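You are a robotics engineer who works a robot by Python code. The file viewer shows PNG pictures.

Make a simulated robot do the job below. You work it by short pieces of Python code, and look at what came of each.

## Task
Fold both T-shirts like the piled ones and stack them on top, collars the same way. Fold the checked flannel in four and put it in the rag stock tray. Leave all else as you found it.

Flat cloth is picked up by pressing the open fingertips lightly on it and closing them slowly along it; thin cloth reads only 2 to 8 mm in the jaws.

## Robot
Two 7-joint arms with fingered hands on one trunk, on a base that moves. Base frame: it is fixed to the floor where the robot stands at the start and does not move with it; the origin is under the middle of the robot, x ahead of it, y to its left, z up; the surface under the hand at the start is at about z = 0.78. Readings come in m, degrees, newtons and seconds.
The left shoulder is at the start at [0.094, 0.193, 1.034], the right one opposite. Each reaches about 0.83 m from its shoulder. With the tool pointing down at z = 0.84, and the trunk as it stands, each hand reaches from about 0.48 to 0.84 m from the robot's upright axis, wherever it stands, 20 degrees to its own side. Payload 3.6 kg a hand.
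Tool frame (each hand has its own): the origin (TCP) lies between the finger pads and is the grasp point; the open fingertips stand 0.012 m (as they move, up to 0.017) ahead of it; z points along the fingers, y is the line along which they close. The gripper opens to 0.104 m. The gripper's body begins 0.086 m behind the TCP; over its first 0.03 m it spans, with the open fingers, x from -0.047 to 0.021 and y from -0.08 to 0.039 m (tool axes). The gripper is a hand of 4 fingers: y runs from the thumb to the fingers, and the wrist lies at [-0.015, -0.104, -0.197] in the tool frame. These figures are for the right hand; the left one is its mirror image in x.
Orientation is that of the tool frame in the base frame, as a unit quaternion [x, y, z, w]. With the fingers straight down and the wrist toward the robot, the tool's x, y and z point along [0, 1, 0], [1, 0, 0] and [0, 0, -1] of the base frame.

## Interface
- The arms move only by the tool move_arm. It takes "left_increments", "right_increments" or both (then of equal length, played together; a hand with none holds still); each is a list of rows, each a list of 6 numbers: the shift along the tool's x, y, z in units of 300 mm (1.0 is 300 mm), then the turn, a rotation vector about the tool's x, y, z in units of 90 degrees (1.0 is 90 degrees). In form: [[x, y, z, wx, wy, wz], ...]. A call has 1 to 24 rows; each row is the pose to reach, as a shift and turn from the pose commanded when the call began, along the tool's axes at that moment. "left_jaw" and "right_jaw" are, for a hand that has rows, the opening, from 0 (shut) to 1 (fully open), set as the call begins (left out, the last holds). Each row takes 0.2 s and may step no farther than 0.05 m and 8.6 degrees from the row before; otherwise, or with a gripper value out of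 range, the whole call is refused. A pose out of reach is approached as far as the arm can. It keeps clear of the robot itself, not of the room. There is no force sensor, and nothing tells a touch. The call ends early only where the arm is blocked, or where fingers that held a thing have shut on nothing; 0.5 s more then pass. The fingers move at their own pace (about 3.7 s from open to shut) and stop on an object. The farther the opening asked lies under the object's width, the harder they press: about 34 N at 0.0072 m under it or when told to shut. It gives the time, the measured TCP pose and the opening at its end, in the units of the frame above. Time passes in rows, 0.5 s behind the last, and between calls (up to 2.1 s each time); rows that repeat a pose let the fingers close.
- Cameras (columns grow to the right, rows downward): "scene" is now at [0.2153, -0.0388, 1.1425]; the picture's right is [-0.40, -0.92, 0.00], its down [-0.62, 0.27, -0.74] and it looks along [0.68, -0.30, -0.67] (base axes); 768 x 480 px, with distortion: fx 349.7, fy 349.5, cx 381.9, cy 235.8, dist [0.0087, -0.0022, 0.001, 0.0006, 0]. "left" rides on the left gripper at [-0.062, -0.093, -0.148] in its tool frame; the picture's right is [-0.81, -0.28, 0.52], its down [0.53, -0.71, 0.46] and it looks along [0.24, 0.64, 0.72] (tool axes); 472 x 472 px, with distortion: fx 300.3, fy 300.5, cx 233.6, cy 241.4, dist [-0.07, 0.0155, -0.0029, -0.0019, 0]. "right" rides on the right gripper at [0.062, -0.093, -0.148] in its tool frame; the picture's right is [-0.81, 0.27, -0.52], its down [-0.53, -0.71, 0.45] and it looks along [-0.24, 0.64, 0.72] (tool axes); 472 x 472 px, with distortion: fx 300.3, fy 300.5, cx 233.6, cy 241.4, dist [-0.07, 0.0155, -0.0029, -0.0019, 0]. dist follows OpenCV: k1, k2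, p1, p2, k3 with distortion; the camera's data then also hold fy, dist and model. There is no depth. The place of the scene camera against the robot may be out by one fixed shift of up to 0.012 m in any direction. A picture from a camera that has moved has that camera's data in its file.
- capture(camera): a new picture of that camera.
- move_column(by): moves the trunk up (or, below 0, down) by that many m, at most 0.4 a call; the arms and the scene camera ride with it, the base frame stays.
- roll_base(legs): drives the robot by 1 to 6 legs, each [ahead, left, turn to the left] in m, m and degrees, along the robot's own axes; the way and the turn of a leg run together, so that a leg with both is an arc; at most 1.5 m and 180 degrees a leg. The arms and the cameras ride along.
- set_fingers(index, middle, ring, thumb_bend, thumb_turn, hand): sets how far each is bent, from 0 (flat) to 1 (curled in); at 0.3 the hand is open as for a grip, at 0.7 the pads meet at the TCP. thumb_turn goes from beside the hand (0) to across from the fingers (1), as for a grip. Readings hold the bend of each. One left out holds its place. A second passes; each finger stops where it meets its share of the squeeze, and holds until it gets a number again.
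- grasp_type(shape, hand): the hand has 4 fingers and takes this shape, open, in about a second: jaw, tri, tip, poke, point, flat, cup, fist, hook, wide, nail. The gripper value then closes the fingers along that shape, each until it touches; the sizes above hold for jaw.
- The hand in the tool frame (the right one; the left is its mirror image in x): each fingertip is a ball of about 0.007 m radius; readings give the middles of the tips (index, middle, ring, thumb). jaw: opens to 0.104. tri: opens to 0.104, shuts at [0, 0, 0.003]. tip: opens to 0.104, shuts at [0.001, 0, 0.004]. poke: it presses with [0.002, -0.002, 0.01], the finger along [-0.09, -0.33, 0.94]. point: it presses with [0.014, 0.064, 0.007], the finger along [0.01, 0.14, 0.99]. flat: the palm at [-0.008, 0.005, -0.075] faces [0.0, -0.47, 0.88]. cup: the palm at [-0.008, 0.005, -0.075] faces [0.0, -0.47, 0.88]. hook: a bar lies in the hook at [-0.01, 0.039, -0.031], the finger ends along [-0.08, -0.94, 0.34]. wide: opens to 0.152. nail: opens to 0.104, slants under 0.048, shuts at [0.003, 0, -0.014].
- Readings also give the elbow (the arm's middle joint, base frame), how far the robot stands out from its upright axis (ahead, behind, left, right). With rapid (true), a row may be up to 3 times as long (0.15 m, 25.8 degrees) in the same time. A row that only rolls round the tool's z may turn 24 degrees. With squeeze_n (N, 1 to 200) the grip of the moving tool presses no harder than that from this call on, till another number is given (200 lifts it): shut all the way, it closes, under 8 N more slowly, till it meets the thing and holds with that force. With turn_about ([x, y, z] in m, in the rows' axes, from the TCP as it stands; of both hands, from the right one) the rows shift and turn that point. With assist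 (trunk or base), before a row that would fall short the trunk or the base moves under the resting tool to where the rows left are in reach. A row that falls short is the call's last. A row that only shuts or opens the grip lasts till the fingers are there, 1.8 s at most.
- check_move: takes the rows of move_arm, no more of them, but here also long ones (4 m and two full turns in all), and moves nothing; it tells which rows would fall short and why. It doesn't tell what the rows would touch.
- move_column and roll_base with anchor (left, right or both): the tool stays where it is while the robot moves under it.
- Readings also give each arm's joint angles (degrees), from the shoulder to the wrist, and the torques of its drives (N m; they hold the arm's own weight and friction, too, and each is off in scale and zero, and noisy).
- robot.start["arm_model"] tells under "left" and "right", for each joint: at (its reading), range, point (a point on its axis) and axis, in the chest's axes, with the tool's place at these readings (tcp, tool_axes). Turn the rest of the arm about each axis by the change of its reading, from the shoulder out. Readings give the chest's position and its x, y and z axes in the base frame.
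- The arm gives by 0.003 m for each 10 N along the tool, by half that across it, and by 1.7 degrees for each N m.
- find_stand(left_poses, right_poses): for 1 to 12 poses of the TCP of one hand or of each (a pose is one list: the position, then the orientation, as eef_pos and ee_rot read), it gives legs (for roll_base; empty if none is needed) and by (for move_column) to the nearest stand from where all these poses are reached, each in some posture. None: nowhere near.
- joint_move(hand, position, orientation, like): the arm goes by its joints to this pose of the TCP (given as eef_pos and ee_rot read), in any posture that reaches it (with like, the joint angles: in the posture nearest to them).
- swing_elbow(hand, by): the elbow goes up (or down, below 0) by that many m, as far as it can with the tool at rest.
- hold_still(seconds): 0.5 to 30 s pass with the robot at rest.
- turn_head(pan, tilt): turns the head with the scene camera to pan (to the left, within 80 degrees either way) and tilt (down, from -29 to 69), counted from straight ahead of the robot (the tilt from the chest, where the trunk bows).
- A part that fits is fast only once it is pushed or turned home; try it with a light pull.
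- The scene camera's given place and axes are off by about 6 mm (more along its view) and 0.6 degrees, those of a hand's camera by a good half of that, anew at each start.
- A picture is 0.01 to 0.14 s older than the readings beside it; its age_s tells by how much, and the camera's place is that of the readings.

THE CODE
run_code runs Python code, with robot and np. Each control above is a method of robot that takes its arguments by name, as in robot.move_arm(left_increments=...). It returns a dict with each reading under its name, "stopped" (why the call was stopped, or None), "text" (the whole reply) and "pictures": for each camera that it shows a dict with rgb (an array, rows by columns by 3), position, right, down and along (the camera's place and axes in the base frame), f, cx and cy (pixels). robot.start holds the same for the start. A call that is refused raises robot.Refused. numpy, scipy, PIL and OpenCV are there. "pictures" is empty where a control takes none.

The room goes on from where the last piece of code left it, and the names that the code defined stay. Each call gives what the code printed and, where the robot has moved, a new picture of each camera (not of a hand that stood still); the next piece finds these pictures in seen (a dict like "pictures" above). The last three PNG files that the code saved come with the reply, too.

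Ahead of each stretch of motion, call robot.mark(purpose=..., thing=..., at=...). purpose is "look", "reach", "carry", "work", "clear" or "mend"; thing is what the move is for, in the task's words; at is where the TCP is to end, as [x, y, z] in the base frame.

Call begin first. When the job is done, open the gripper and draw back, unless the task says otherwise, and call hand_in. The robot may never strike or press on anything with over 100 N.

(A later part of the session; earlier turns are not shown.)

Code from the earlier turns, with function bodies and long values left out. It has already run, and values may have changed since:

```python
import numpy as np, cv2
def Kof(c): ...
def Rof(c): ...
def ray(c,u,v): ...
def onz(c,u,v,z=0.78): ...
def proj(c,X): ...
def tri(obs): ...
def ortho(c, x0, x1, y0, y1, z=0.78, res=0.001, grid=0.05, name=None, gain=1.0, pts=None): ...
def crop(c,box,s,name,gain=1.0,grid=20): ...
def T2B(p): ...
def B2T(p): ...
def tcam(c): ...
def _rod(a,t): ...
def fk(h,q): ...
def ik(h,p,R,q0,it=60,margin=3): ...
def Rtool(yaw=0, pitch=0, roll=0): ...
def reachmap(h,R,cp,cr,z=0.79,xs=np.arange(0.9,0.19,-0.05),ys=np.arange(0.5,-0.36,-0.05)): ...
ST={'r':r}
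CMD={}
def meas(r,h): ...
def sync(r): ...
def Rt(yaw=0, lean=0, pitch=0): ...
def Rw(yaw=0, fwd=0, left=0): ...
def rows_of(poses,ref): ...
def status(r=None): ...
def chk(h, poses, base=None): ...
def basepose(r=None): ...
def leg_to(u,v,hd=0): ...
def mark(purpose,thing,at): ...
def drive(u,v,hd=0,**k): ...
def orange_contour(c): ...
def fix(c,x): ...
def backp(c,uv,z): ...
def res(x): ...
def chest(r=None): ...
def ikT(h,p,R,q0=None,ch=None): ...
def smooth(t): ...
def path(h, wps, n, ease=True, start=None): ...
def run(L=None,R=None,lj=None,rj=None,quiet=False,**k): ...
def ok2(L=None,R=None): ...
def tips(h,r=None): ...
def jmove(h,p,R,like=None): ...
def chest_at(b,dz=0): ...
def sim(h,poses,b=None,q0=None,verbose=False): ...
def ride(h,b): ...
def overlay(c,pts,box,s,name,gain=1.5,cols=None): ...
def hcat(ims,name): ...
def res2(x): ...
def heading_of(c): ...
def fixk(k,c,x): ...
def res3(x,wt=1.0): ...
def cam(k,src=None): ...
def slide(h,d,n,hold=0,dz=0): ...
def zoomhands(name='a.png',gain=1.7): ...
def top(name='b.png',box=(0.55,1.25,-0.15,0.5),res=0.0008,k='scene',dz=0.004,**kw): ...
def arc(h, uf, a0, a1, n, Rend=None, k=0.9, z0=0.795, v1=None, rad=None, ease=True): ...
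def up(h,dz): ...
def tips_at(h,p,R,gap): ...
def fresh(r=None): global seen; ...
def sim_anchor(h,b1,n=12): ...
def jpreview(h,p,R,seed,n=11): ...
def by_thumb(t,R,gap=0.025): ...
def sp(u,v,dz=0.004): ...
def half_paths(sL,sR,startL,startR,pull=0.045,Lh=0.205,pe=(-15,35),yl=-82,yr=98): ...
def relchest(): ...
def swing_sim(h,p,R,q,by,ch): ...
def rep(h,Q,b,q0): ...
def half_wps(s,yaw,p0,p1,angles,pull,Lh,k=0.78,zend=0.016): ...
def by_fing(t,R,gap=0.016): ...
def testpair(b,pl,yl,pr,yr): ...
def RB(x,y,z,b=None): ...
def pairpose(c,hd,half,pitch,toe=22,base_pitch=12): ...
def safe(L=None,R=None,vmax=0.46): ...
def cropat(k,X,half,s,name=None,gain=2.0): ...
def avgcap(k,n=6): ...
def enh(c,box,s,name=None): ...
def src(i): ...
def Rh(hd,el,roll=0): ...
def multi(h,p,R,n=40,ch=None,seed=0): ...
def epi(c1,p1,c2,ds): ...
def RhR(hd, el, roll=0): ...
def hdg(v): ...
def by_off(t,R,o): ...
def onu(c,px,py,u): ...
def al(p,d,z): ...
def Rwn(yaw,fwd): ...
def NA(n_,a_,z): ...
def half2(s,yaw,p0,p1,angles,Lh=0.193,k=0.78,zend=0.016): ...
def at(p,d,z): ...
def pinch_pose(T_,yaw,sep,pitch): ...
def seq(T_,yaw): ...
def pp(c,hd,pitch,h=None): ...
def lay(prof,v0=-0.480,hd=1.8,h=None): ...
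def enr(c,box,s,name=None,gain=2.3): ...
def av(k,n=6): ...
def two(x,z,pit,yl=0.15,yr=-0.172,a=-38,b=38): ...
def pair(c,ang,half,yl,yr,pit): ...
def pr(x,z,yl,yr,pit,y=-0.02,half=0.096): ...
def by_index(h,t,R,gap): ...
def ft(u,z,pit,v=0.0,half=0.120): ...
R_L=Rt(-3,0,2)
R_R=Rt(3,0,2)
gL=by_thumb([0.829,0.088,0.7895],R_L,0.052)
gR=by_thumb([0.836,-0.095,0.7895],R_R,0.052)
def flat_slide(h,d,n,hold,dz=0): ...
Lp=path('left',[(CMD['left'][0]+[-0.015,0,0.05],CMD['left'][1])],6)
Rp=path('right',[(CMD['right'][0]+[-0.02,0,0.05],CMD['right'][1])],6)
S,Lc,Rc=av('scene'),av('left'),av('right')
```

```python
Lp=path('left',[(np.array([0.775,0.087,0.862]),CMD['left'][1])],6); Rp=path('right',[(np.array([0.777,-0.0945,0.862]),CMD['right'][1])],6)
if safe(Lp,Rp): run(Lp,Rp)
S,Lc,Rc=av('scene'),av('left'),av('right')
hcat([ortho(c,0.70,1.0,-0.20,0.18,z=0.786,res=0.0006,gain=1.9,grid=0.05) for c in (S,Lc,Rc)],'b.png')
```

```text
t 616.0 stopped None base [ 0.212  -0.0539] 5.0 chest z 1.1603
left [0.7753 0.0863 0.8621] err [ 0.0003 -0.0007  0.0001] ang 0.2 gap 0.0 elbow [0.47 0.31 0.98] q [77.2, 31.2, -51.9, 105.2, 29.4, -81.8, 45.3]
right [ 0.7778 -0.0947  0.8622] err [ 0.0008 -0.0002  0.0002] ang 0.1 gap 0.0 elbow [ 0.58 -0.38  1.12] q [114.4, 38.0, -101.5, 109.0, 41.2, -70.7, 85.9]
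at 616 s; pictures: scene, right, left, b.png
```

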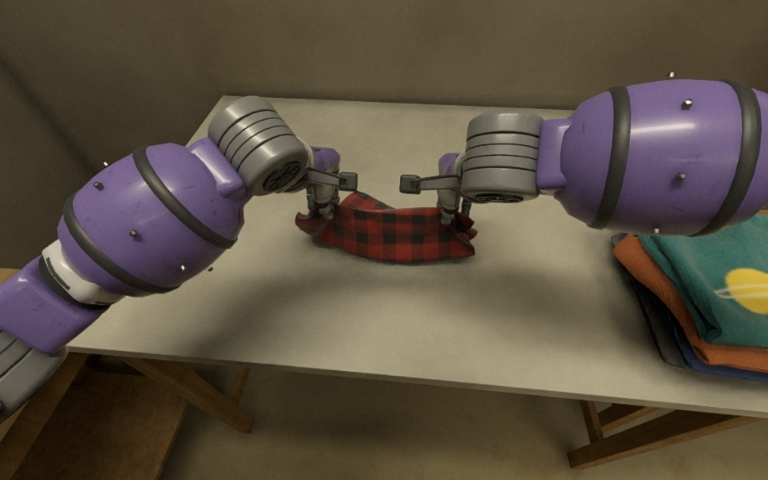

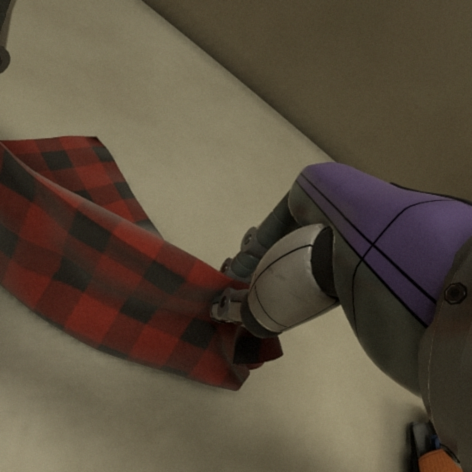

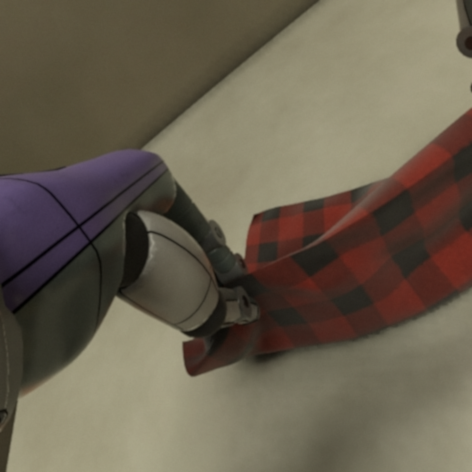

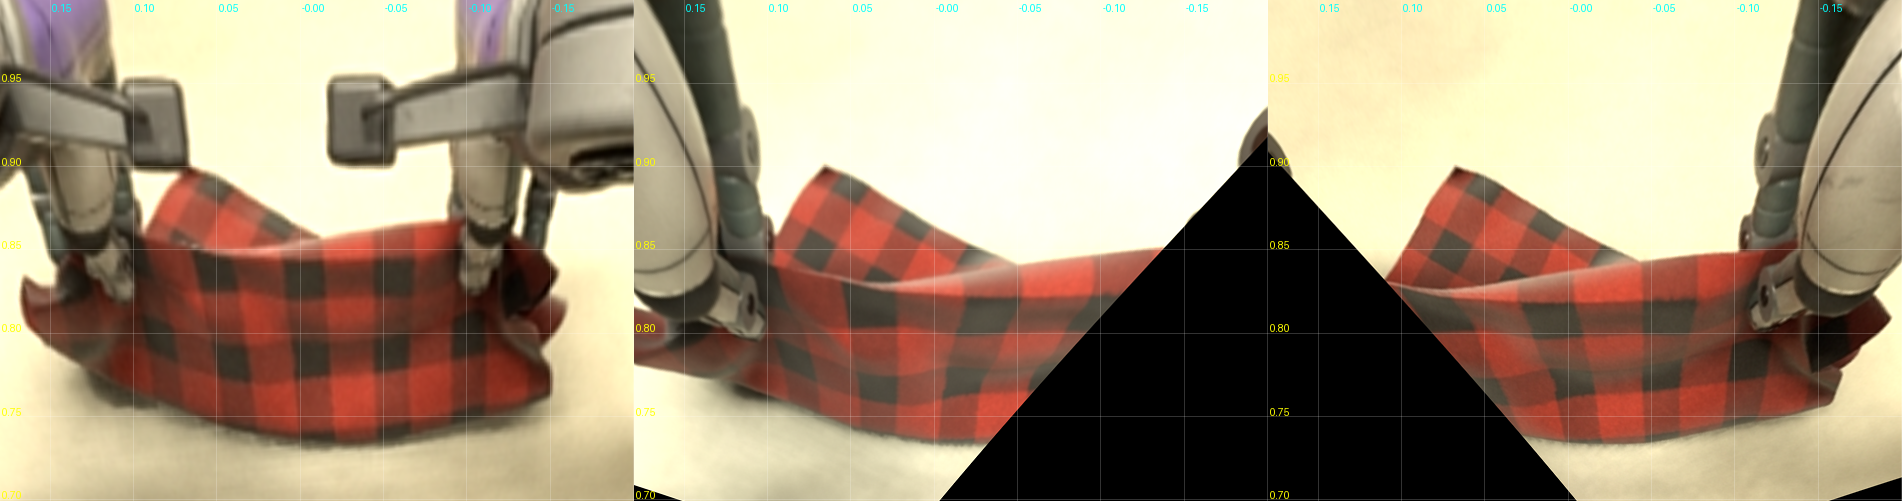

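```python
Rr=CMD['right'][1]; Rl=CMD['left'][1]
Lp=path('left',[(np.array([0.815,0.085,0.855]),Rl)],7); Rp=path('right',[(np.array([0.835,-0.092,0.835]),Rr),(np.array([0.853,-0.088,0.812]),Rr)],7)
if safe(Lp,Rp):
    run(Lp,Rp,quiet=True)
    Rp=path('right',[(np.array([0.872,-0.088,0.818]),Rr)],7); run(None,Rp,rj=0.40,quiet=True)
    print(ST['r']['right_finger_gap'])
    Rp=path('right',[(np.array([0.885,-0.10,0.87]),Rr)],5); Lp=path('left',[(np.array([0.775,0.095,0.865]),Rl)],5)
    run(Lp,Rp)
S,Lc,Rc=av('scene'),av('left'),av('right')
hcat([ortho(c,0.70,1.0,-0.20,0.18,z=0.786,res=0.0006,gain=1.9,grid=0.05) for c in (S,Lc,Rc)],'b.png')
```

```text
0.0418
t 621.4 stopped None base [ 0.2119 -0.0538] 5.0 chest z 1.161
left [0.7749 0.0949 0.8649] err [-0.0001 -0.0001 -0.0001] ang 0.2 gap 0.0 elbow [0.47 0.31 0.98] q [77.2, 32.5, -51.4, 105.6, 30.4, -81.4, 44.7]
right [ 0.8852 -0.1006  0.8695] err [ 0.0002 -0.0006 -0.0005] ang 0.1 gap 0.0418 elbow [ 0.6  -0.34  1.12] q [115.2, 29.7, -99.9, 80.9, 51.3, -58.0, 68.5]
at 621 s; pictures: scene, right, left, b.png
```

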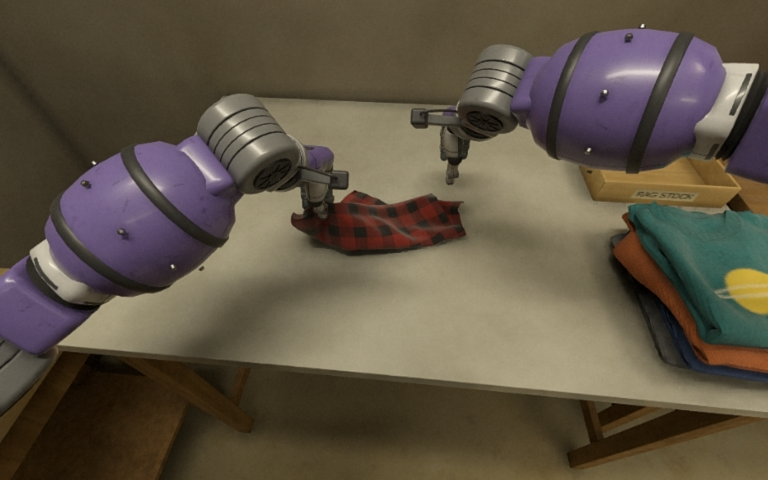

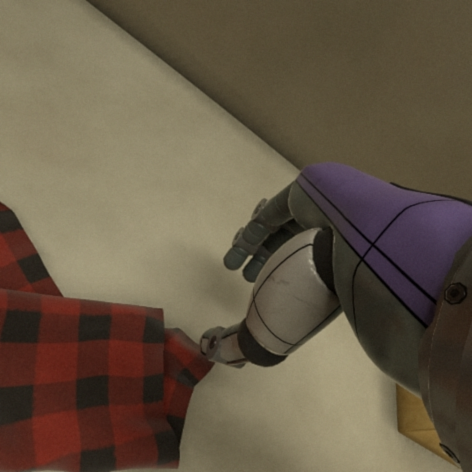

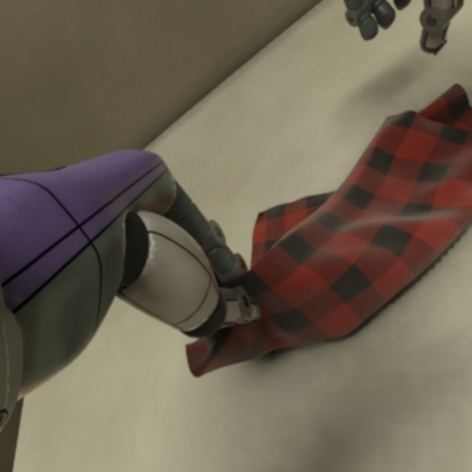

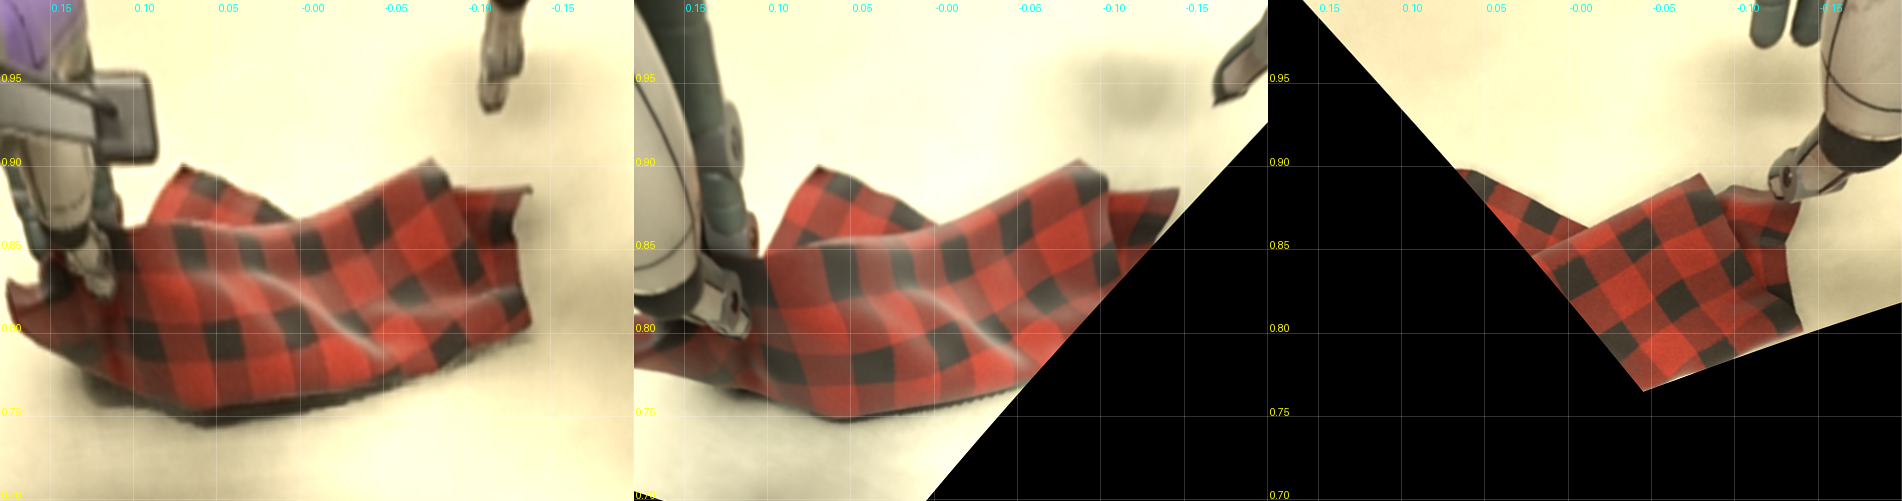

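```python
enr(Rc,(60,270,260,472),5,'a.png',gain=2.6); enr(S,(400,175,490,255),9,'b.png',gain=2.2)
```

```text
at 621 s; pictures: a.png, b.png
```

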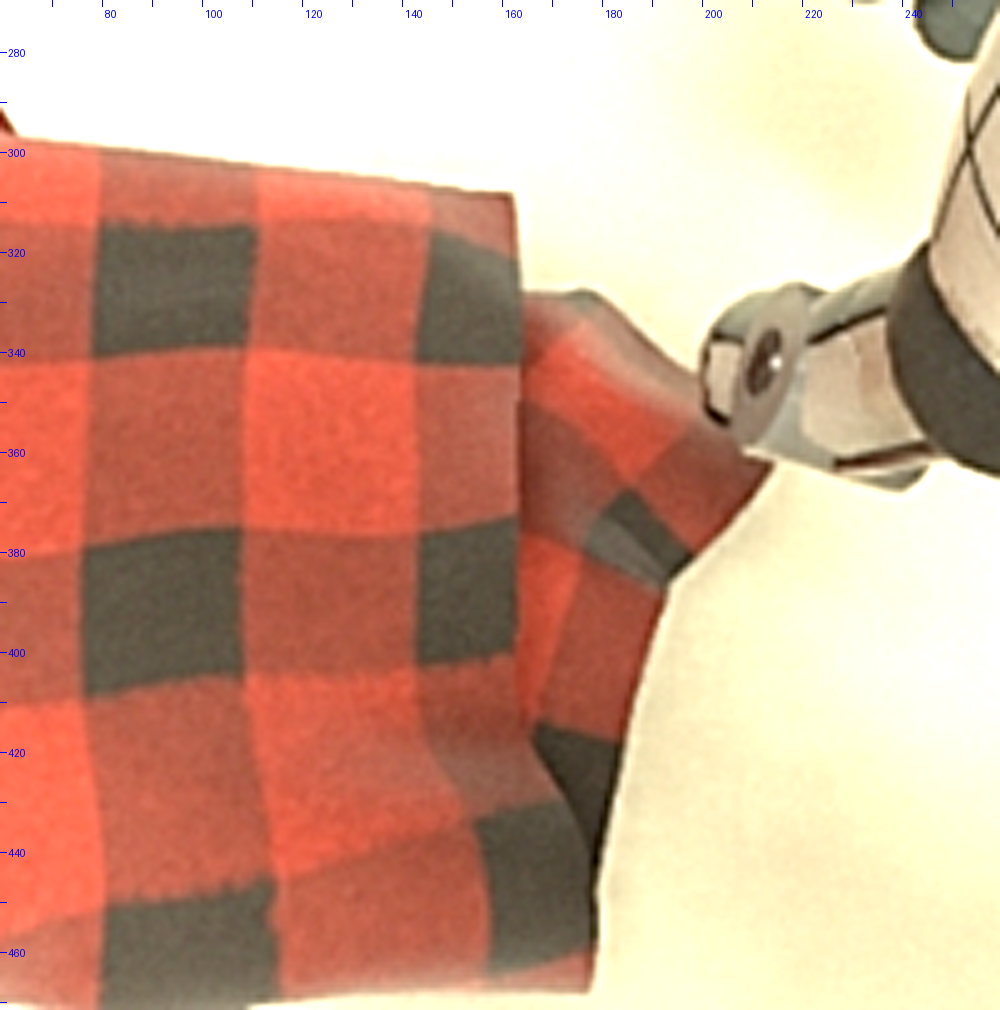

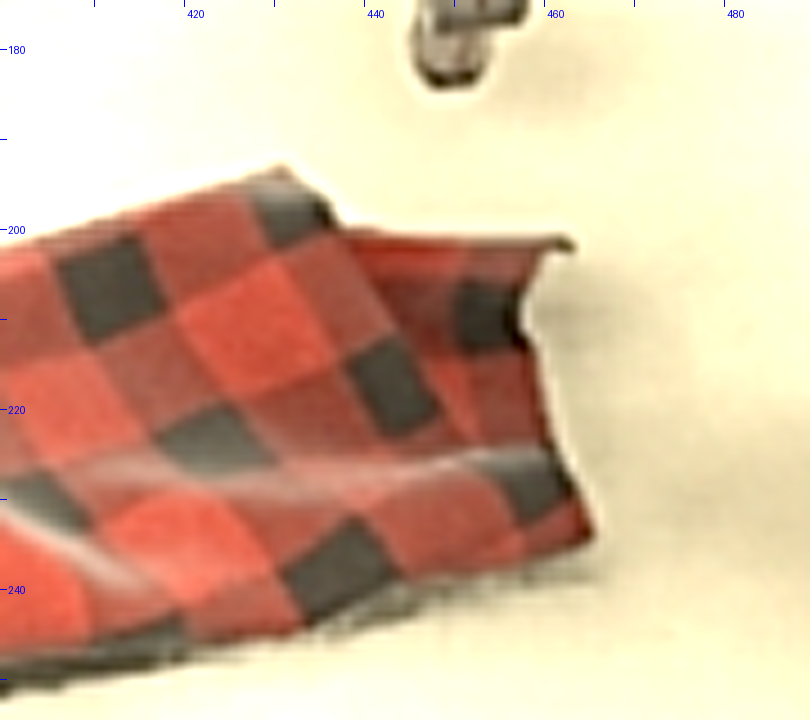

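```python
gR=by_thumb([0.850,-0.1205,0.7875],Rt(8,0,12),0.042)
Rp=path('right',[(gR[0]+[0,-0.003,0.03],gR[1]),gR],8)
mark('mend','checked flannel, open the fold',gR[0])
if safe(None,Rp):
    run(None,Rp,quiet=True); print(tips('right'))
    Lp=path('left',[(np.array([0.73,0.10,0.845]),Rt(-3,0,-3)),(np.array([0.698,0.102,0.812]),Rt(-3,0,-8))],9)
    mark('mend','checked flannel, open the fold',Lp[-1][0])
    if safe(Lp): run(Lp)
S,Lc,Rc=av('scene'),av('left'),av('right')
hcat([ortho(c,0.60,0.96,-0.20,0.18,z=0.786,res=0.0006,gain=1.9,grid=0.05) for c in (S,Lc,Rc)],'b.png')
```

```text
[[ 0.9034 -0.1058  0.8013]
 [ 0.9062 -0.123   0.8008]
 [ 0.9084 -0.1399  0.8031]
 [ 0.8487 -0.1218  0.7898]]
t 625.8 stopped None base [ 0.2119 -0.0538] 5.0 chest z 1.162
left [0.6981 0.1014 0.8119] err [ 0.0001 -0.0006 -0.0001] ang 0.2 gap 0.0 elbow [0.43 0.33 0.96] q [70.0, 37.3, -53.3, 113.0, 33.4, -85.6, 48.2]
right [ 0.8767 -0.1165  0.7988] err [0.0002 0.0003 0.0025] ang 0.3 gap 0.042 elbow [ 0.58 -0.37  1.08] q [105.1, 34.4, -102.4, 85.4, 26.5, -47.7, 81.0]
at 626 s; pictures: scene, right, left, b.png
```

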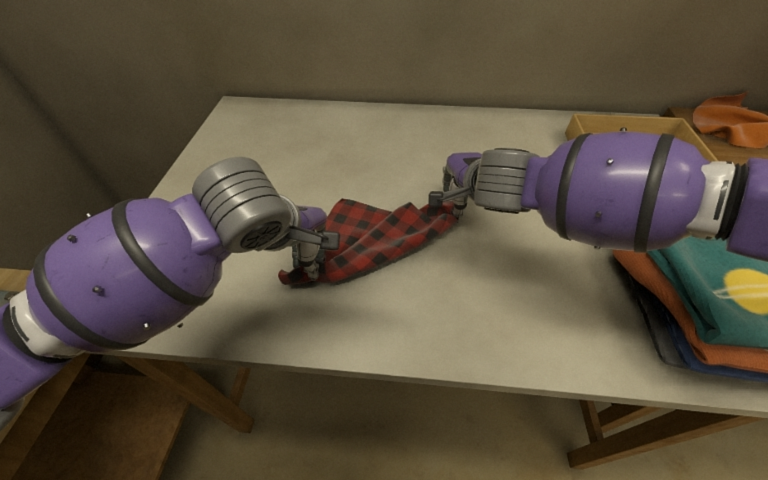

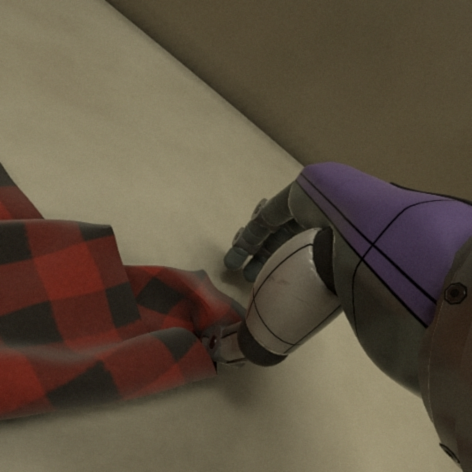

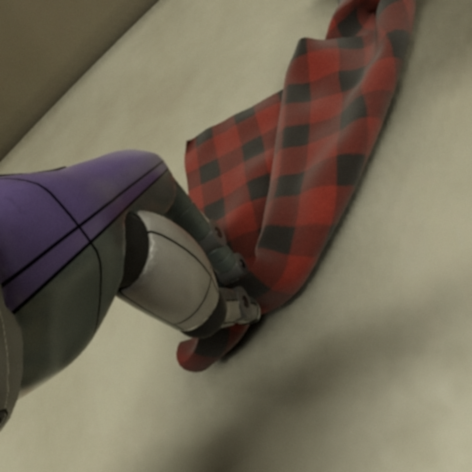

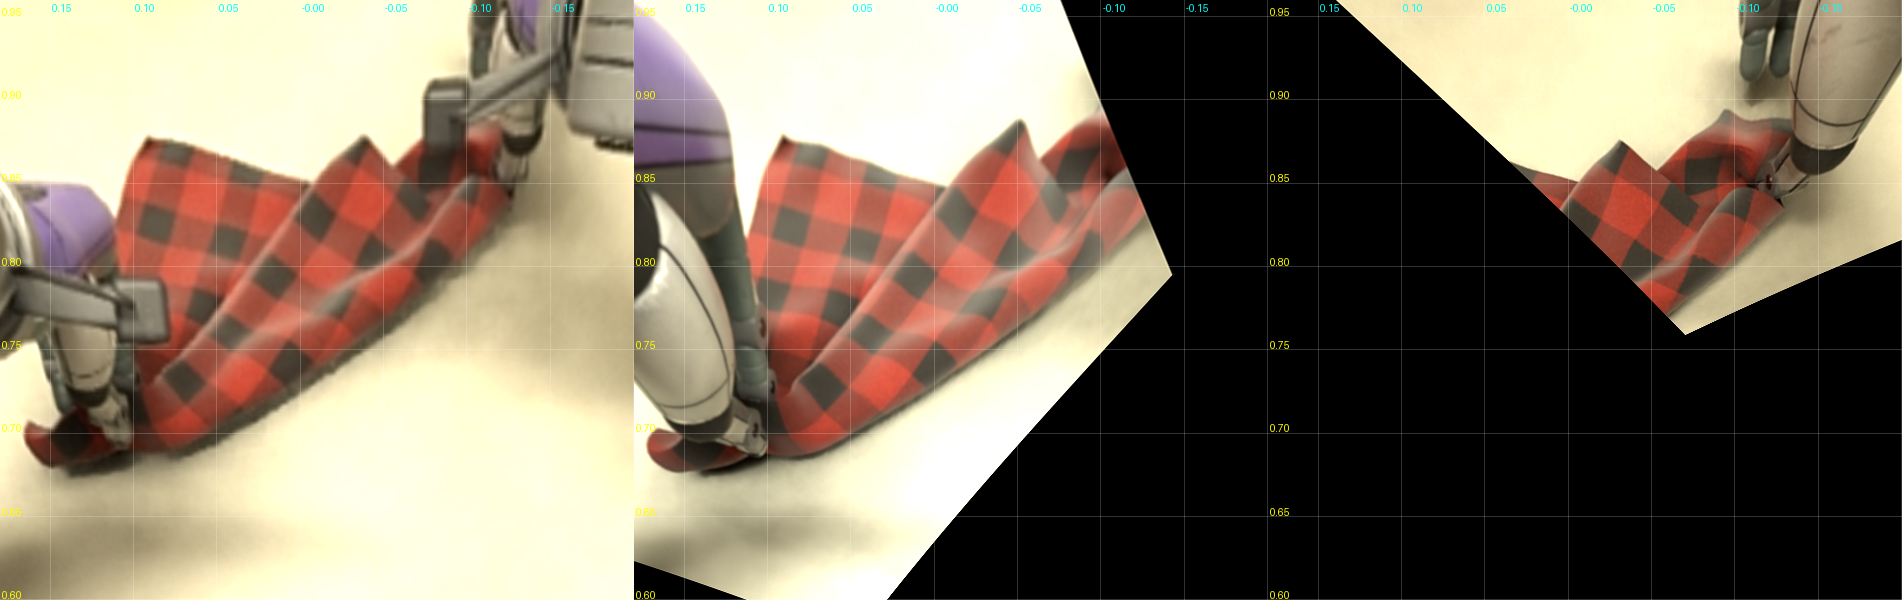

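```python
enr(Lc,(170,0,430,320),4,'a.png',gain=2.4); enr(S,(320,185,470,295),7,'b.png',gain=2.2); enr(Rc,(0,160,260,430),4,'c.png',gain=2.4)
```

```text
at 626 s; pictures: a.png, b.png, c.png
```

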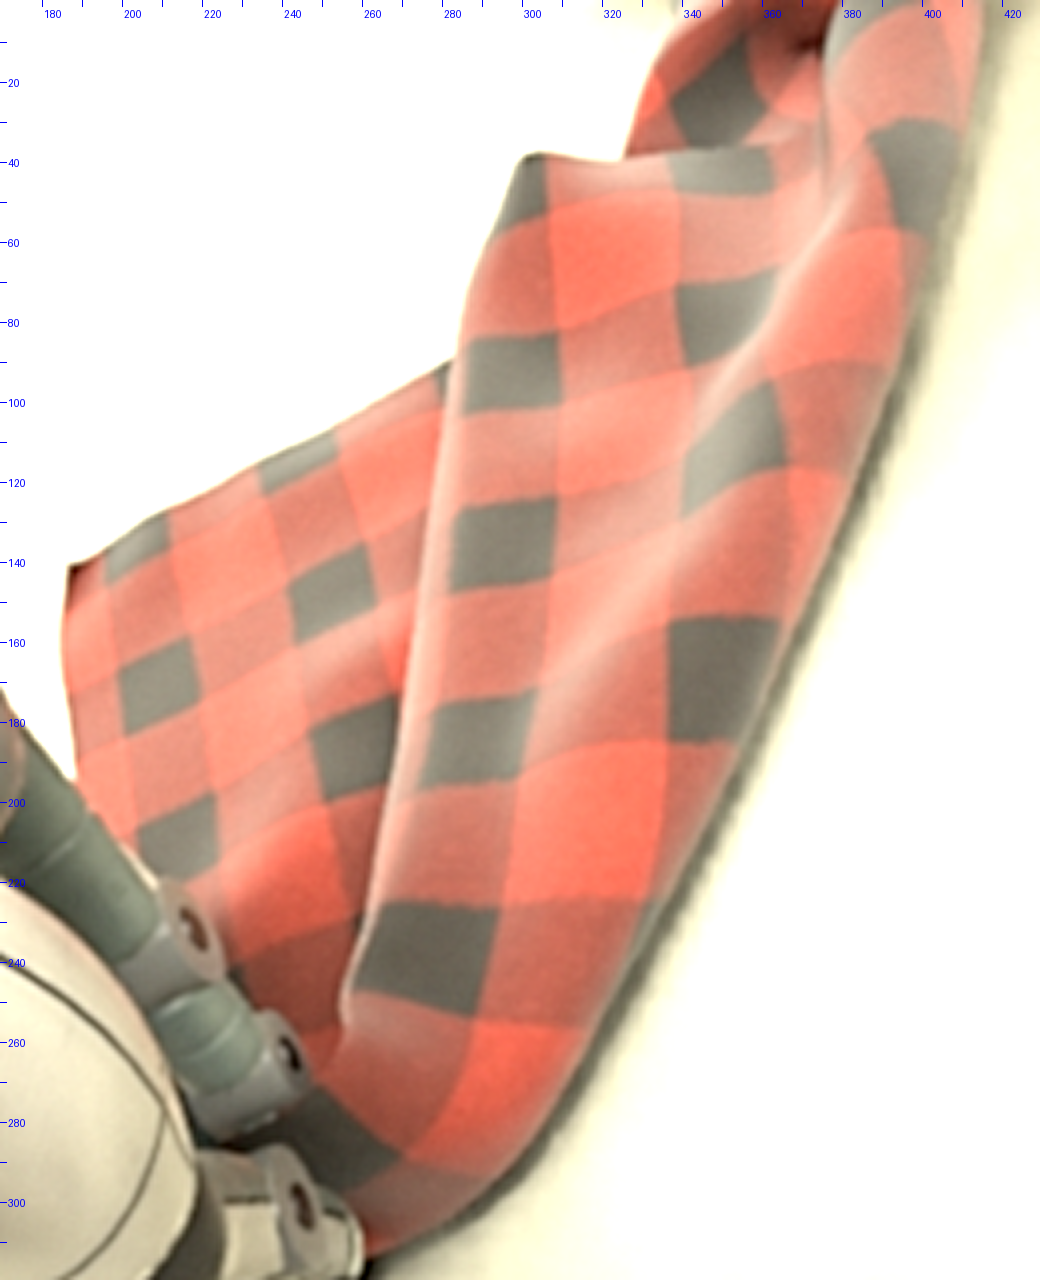

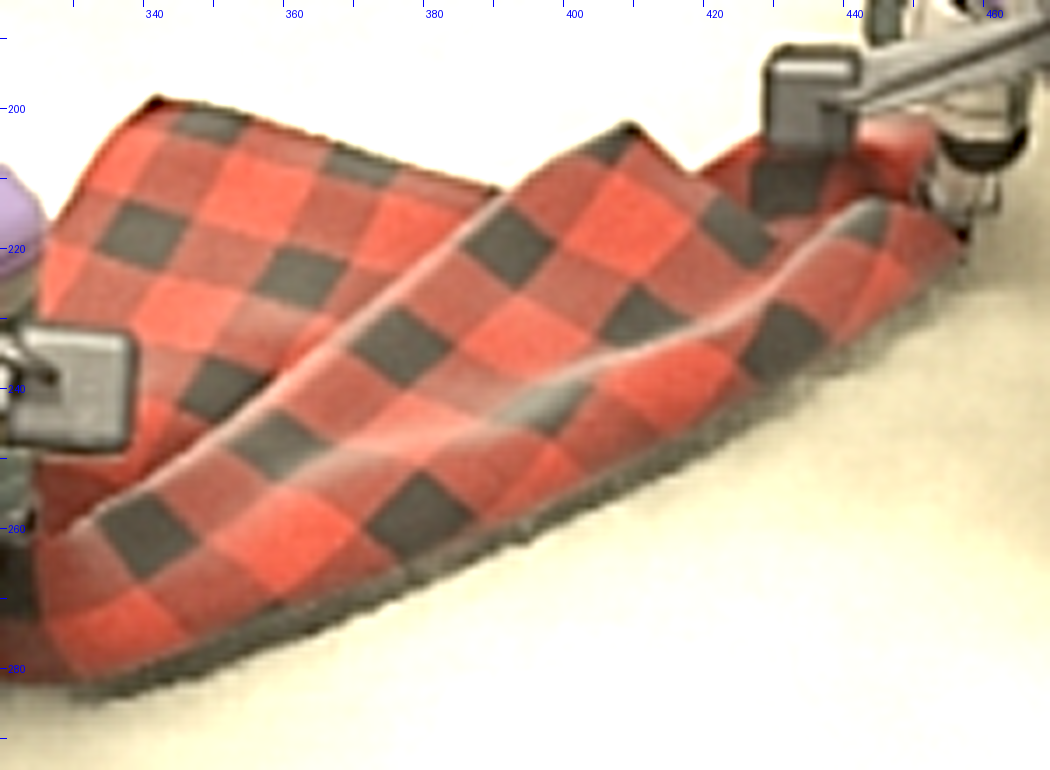

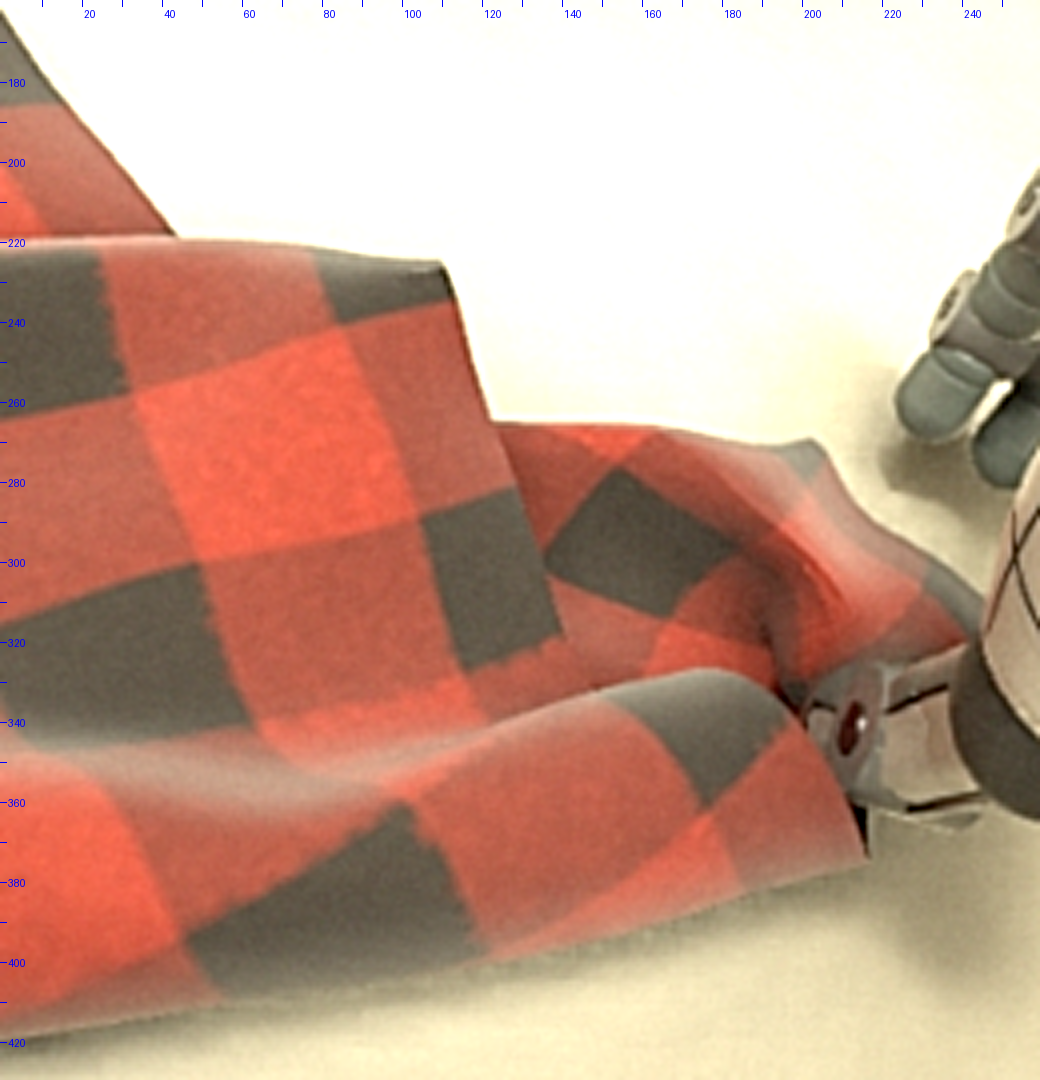

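```python
P_=dict(end=[(S,409.5,202),(Lc,302,38),(Rc,110,225)],
 k1=[(S,408,208.5),(Lc,306,53),(Rc,85,241)],
 k2=[(S,399,219.5),(Lc,309,82),(Rc,32,258)],
 k3=[(S,418.5,216),(Lc,338,48),(Rc,103,289)],
 k4=[(S,410.5,225.5),(Lc,338,71),(Rc,48,300)],
 k5=[(S,393,226),(Lc,309.5,101)],k6=[(S,392,213.5),(Lc,287,84),(Rc,24,223)],
 k7=[(S,382.5,234.5),(Lc,308.5,123)],k8=[(S,375.5,228),(Lc,283,128)],k9=[(S,358,243),(Lc,277,178)],k10=[(S,340,254.5),(Lc,262,226)],
 k11=[(S,428.5,219),(Lc,362,36),(Rc,140,319)],top=[(S,444,213),(Rc,178,327)])
for n,o in P_.items(): X,e=tri(o); print(n,X.round(4),e)
```

```text
end [ 0.8516 -0.0384  0.8116] [0.0006, 0.0011, 0.0006]
k1 [ 0.8415 -0.0351  0.8047] [0.0012, 0.0006, 0.0007]
k2 [ 0.8235 -0.0222  0.7947] [0.0009, 0.0004, 0.0004]
k3 [ 0.8304 -0.0555  0.7982] [0.0011, 0.0006, 0.0005]
k4 [ 0.811  -0.042   0.7959] [0.0006, 0.0003, 0.0004]
k5 [ 0.8069 -0.012   0.7945] [0.0006, 0.0006]
k6 [ 0.8328 -0.0085  0.7992] [0.0004, 0.0002, 0.0003]
k7 [0.7755 0.0038 0.8081] [0.0001, 0.0001]
k8 [0.7941 0.0175 0.8013] [0.0004, 0.0004]
k9 [0.757  0.0428 0.8039] [0.0003, 0.0003]
k10 [0.7327 0.0689 0.8024] [0.0001, 0.0001]
k11 [ 0.831  -0.0764  0.7926] [0.0026, 0.0011, 0.002]
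top [ 0.8279 -0.0959  0.8127] [0.0029, 0.0029]
at 626 s; pictures: none, as the robot has not moved
```

```python
R=Rt(35,0,-1); p=np.array([0.841,-0.029,0.7995])
print(tips_at('right',p,R,0.042).round(4))
p0,R0=CMD['right']
Rp=path('right',[(p0+[0.004,0,0.035],Rt(12,0,9)),(p+[0.002,-0.005,0.04],R),(p,R)],12)
rep('right',Rp,None,None)
mark('mend','checked flannel, upper hem',p)
if safe(None,Rp):
    run(None,Rp); print(tips('right'))
    fresh(); i1=enr(cam('right'),(120,200,320,400),4,gain=2.4); hcat([i1,enr(cam('left'),(230,0,430,200),4,gain=2.4)],'a.png')
```

```text
[[ 0.8604 -0.0081  0.795 ]
 [ 0.8702 -0.022   0.795 ]
 [ 0.8794 -0.0351  0.799 ]
 [ 0.818  -0.0451  0.797 ]]
r err 0.000 elbow maxv [ 0.6  -0.31  1.11] minz [ 0.58 -0.37  1.09] q4 75..86 q6 -46..-36 q2 23..35 end [ 113.   24. -109.   76.   66.  -36.   39.]
t 628.6 stopped None base [ 0.212  -0.0539] 5.0 chest z 1.1614
left [0.6985 0.1015 0.8119] err [ 0.0005 -0.0005 -0.0001] ang 0.2 gap 0.0 elbow [0.43 0.33 0.96] q [70.0, 37.3, -53.3, 113.1, 33.5, -85.7, 48.2]
right [ 0.8413 -0.0291  0.7992] err [ 0.0003 -0.0001 -0.0003] ang 0.2 gap 0.0423 elbow [ 0.6  -0.31  1.11] q [112.4, 23.9, -108.3, 75.9, 65.6, -36.6, 38.3]
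[[ 0.8606 -0.0075  0.7954]
 [ 0.8708 -0.0216  0.7948]
 [ 0.8809 -0.0353  0.797 ]
 [ 0.8173 -0.0457  0.7963]]
at 629 s; pictures: scene, right, a.png
```

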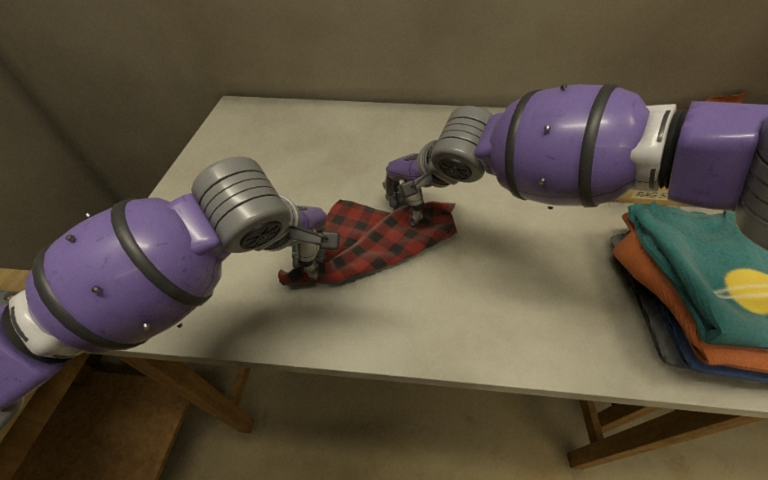

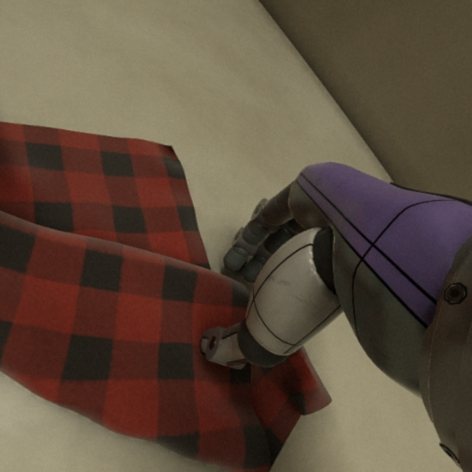

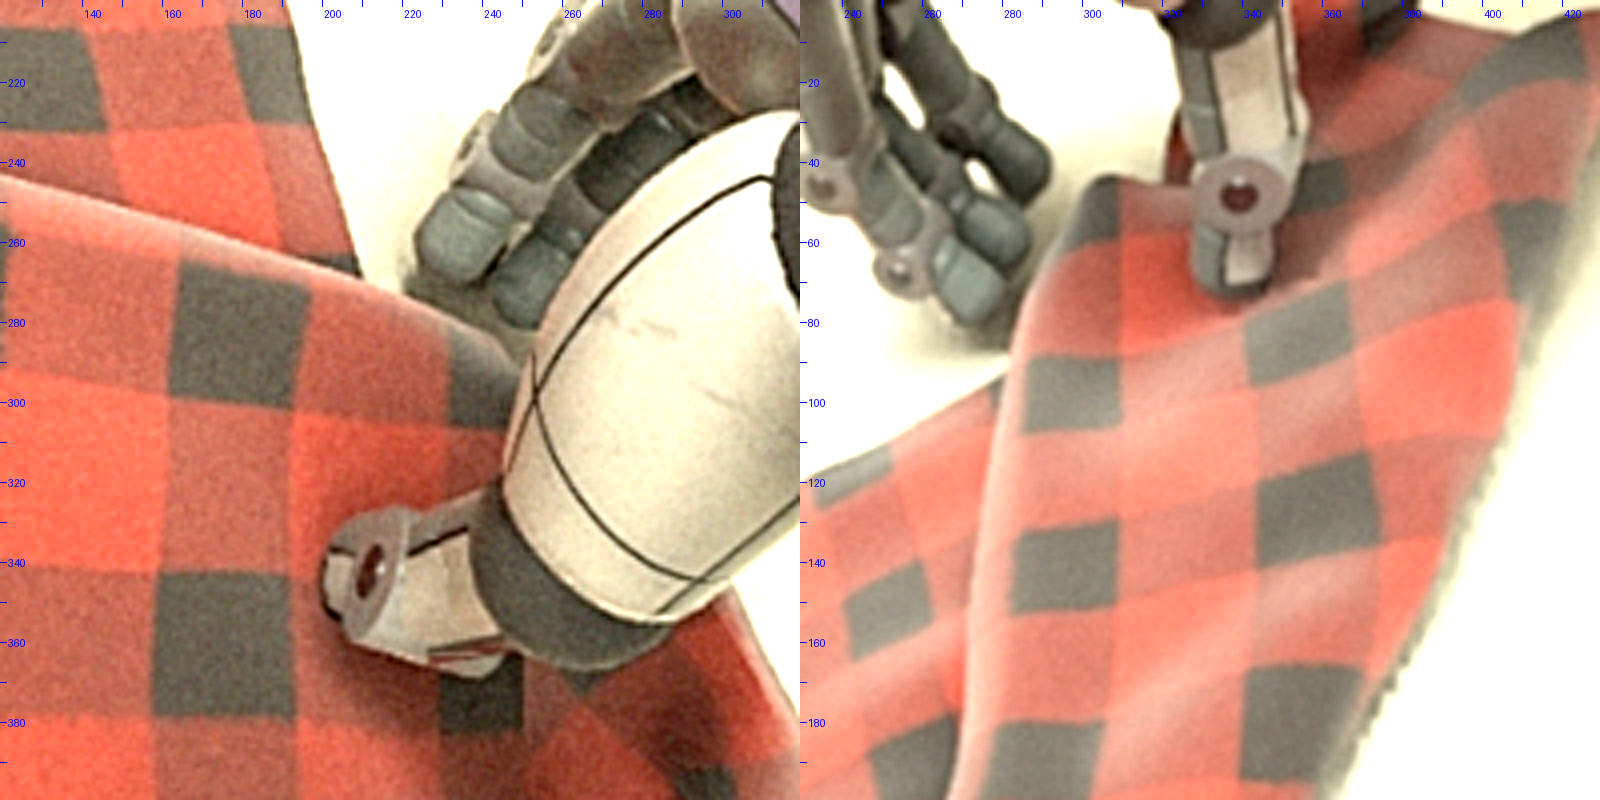

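```python
run(None,flat_slide('right',0.0,2,7,-0.002),rj=0); print(tips('right'))
Rp=path('right',[(np.array([0.82,-0.055,0.875]),Rt(26,0,0))],7); Lp=path('left',[(np.array([0.715,0.11,0.87]),Rt(-3,0,-3))],7)
if safe(Lp,Rp): run(Lp,Rp)
fresh(); enr(cam('scene'),(260,150,480,310),5,'b.png',gain=2.2)
```

```text
t 632.5 stopped None base [ 0.212  -0.0539] 5.0 chest z 1.1614
left [0.6983 0.1016 0.812 ] err [ 0.0003 -0.0004  0.    ] ang 0.2 gap 0.0 elbow [0.43 0.33 0.96] q [70.1, 37.3, -53.3, 113.1, 33.5, -85.7, 48.2]
right [ 0.8411 -0.0286  0.7984] err [0.0001 0.0004 0.0009] ang 0.2 gap 0.0 elbow [ 0.6  -0.31  1.11] q [112.3, 23.8, -108.2, 75.8, 65.5, -36.5, 38.3]
[[ 0.8418 -0.0212  0.7929]
 [ 0.8513 -0.0365  0.7924]
 [ 0.8563 -0.0512  0.7978]
 [ 0.8345 -0.0343  0.795 ]]
t 634.5 stopped None base [ 0.2119 -0.0539] 5.0 chest z 1.1614
left [0.7152 0.11   0.8702] err [ 0.0002 -0.      0.0002] ang 0.2 gap 0.0 elbow [0.45 0.34 0.98] q [74.3, 38.5, -49.5, 116.7, 35.7, -89.0, 47.6]
right [ 0.8201 -0.0553  0.8754] err [ 0.0001 -0.0003  0.0004] ang 0.4 gap 0.0 elbow [ 0.59 -0.35  1.15] q [120.6, 32.3, -106.0, 92.9, 59.9, -48.9, 54.5]
at 635 s; pictures: scene, right, left, b.png
```

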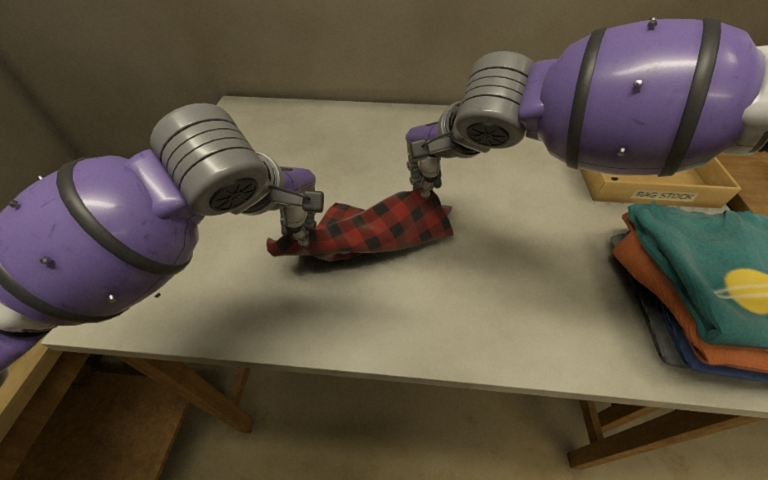

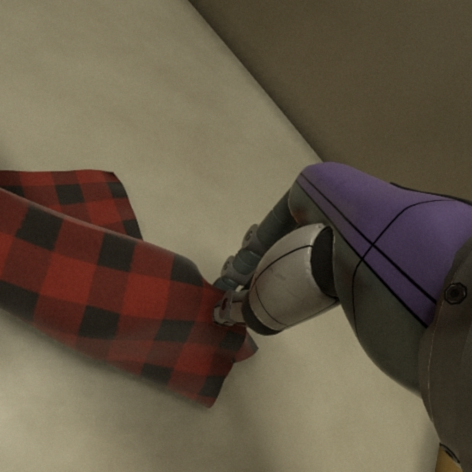

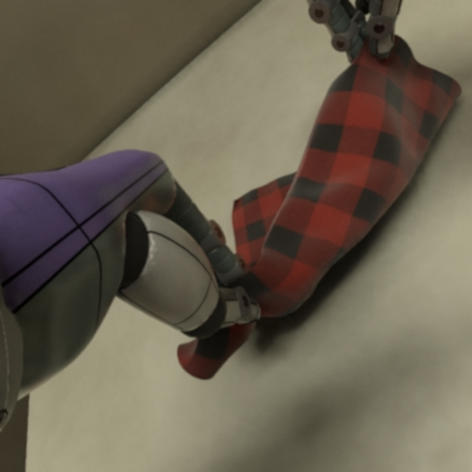

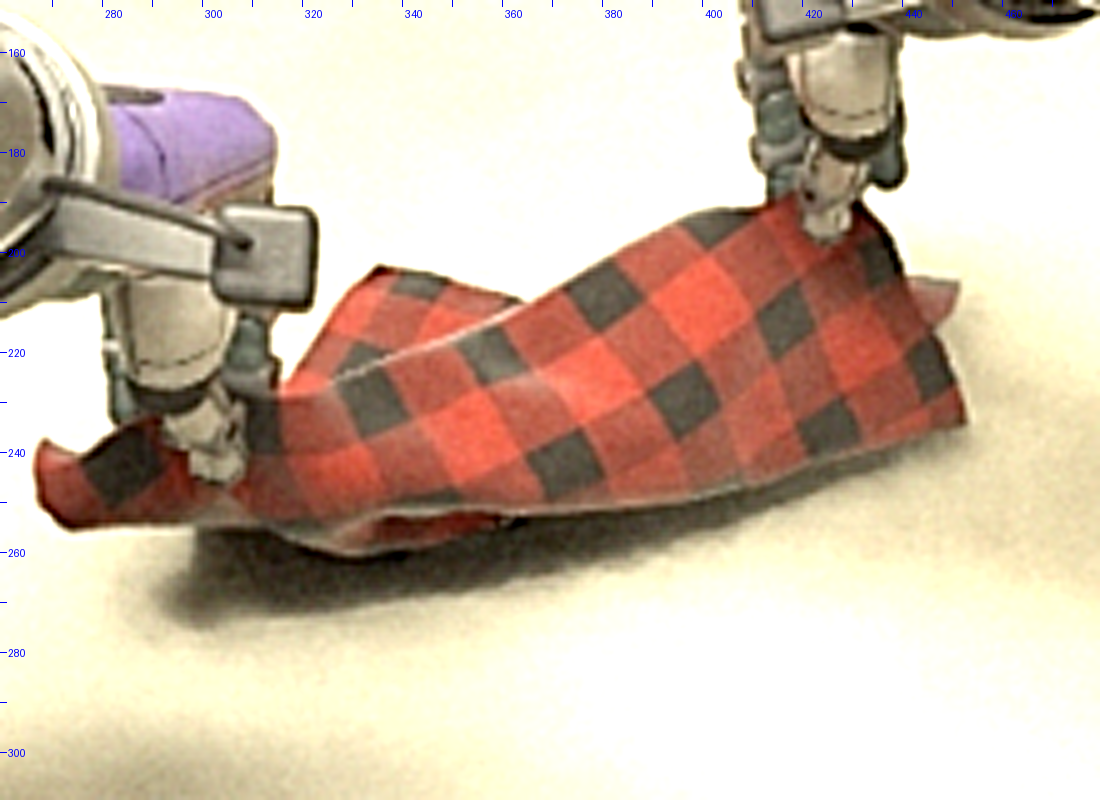

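```python
def f2(u,z,pit,v=-0.012,half=0.100): return (np.array([u,v+half,z]),Rt(-3,0,pit)),(np.array([u,v-half,z]),Rt(8,0,pit))
W=[((np.array([0.75,0.097,0.95]),Rt(-3,0,0)),(np.array([0.795,-0.096,0.95]),Rt(16,0,2))),f2(0.77,1.035,6)]
Lp=path('left',[w[0] for w in W],11); Rp=path('right',[w[1] for w in W],11)
print([round(np.linalg.norm(a[0]-b_[0]),3) for a,b_ in zip(Lp,Rp)])
rep('left',Lp,None,None); rep('right',Rp,None,None)
mark('work','checked flannel, first fold',Lp[-1][0])
if safe(Lp,Rp): run(Lp,Rp)
fresh(); enr(cam('scene'),(240,60,540,320),4,'b.png',gain=2.2)
```

```text
[np.float64(0.195), np.float64(0.195), np.float64(0.196), np.float64(0.197), np.float64(0.198), np.float64(0.198), np.float64(0.199), np.float64(0.2), np.float64(0.2), np.float64(0.2), np.float64(0.2)]
l err 0.000 elbow maxv [0.45 0.34 0.98] minz [0.45 0.34 0.98] q4 111..116 q6 -99..-89 q2 29..38 end [  94.   30.  -44.  111.   41. -100.   45.]
r err 0.000 elbow maxv [ 0.59 -0.36  1.15] minz [ 0.59 -0.36  1.15] q4 94..116 q6 -73..-49 q2 33..44 end [138.  45. -99. 117.  62. -73.  75.]
t 637.3 stopped None base [ 0.2119 -0.0538] 5.0 chest z 1.1616
left [0.7706 0.088  1.0347] err [ 0.0006 -0.     -0.0003] ang 0.1 gap 0.0 elbow [0.52 0.31 1.05] q [94.5, 29.8, -44.6, 111.1, 41.3, -99.7, 45.0]
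right [ 0.7704 -0.1119  1.0347] err [ 0.0004  0.0001 -0.0003] ang 0.1 gap 0.0 elbow [ 0.55 -0.42  1.23] q [138.5, 44.8, -100.0, 116.4, 62.5, -72.8, 74.9]
at 637 s; pictures: scene, right, left, b.png
```

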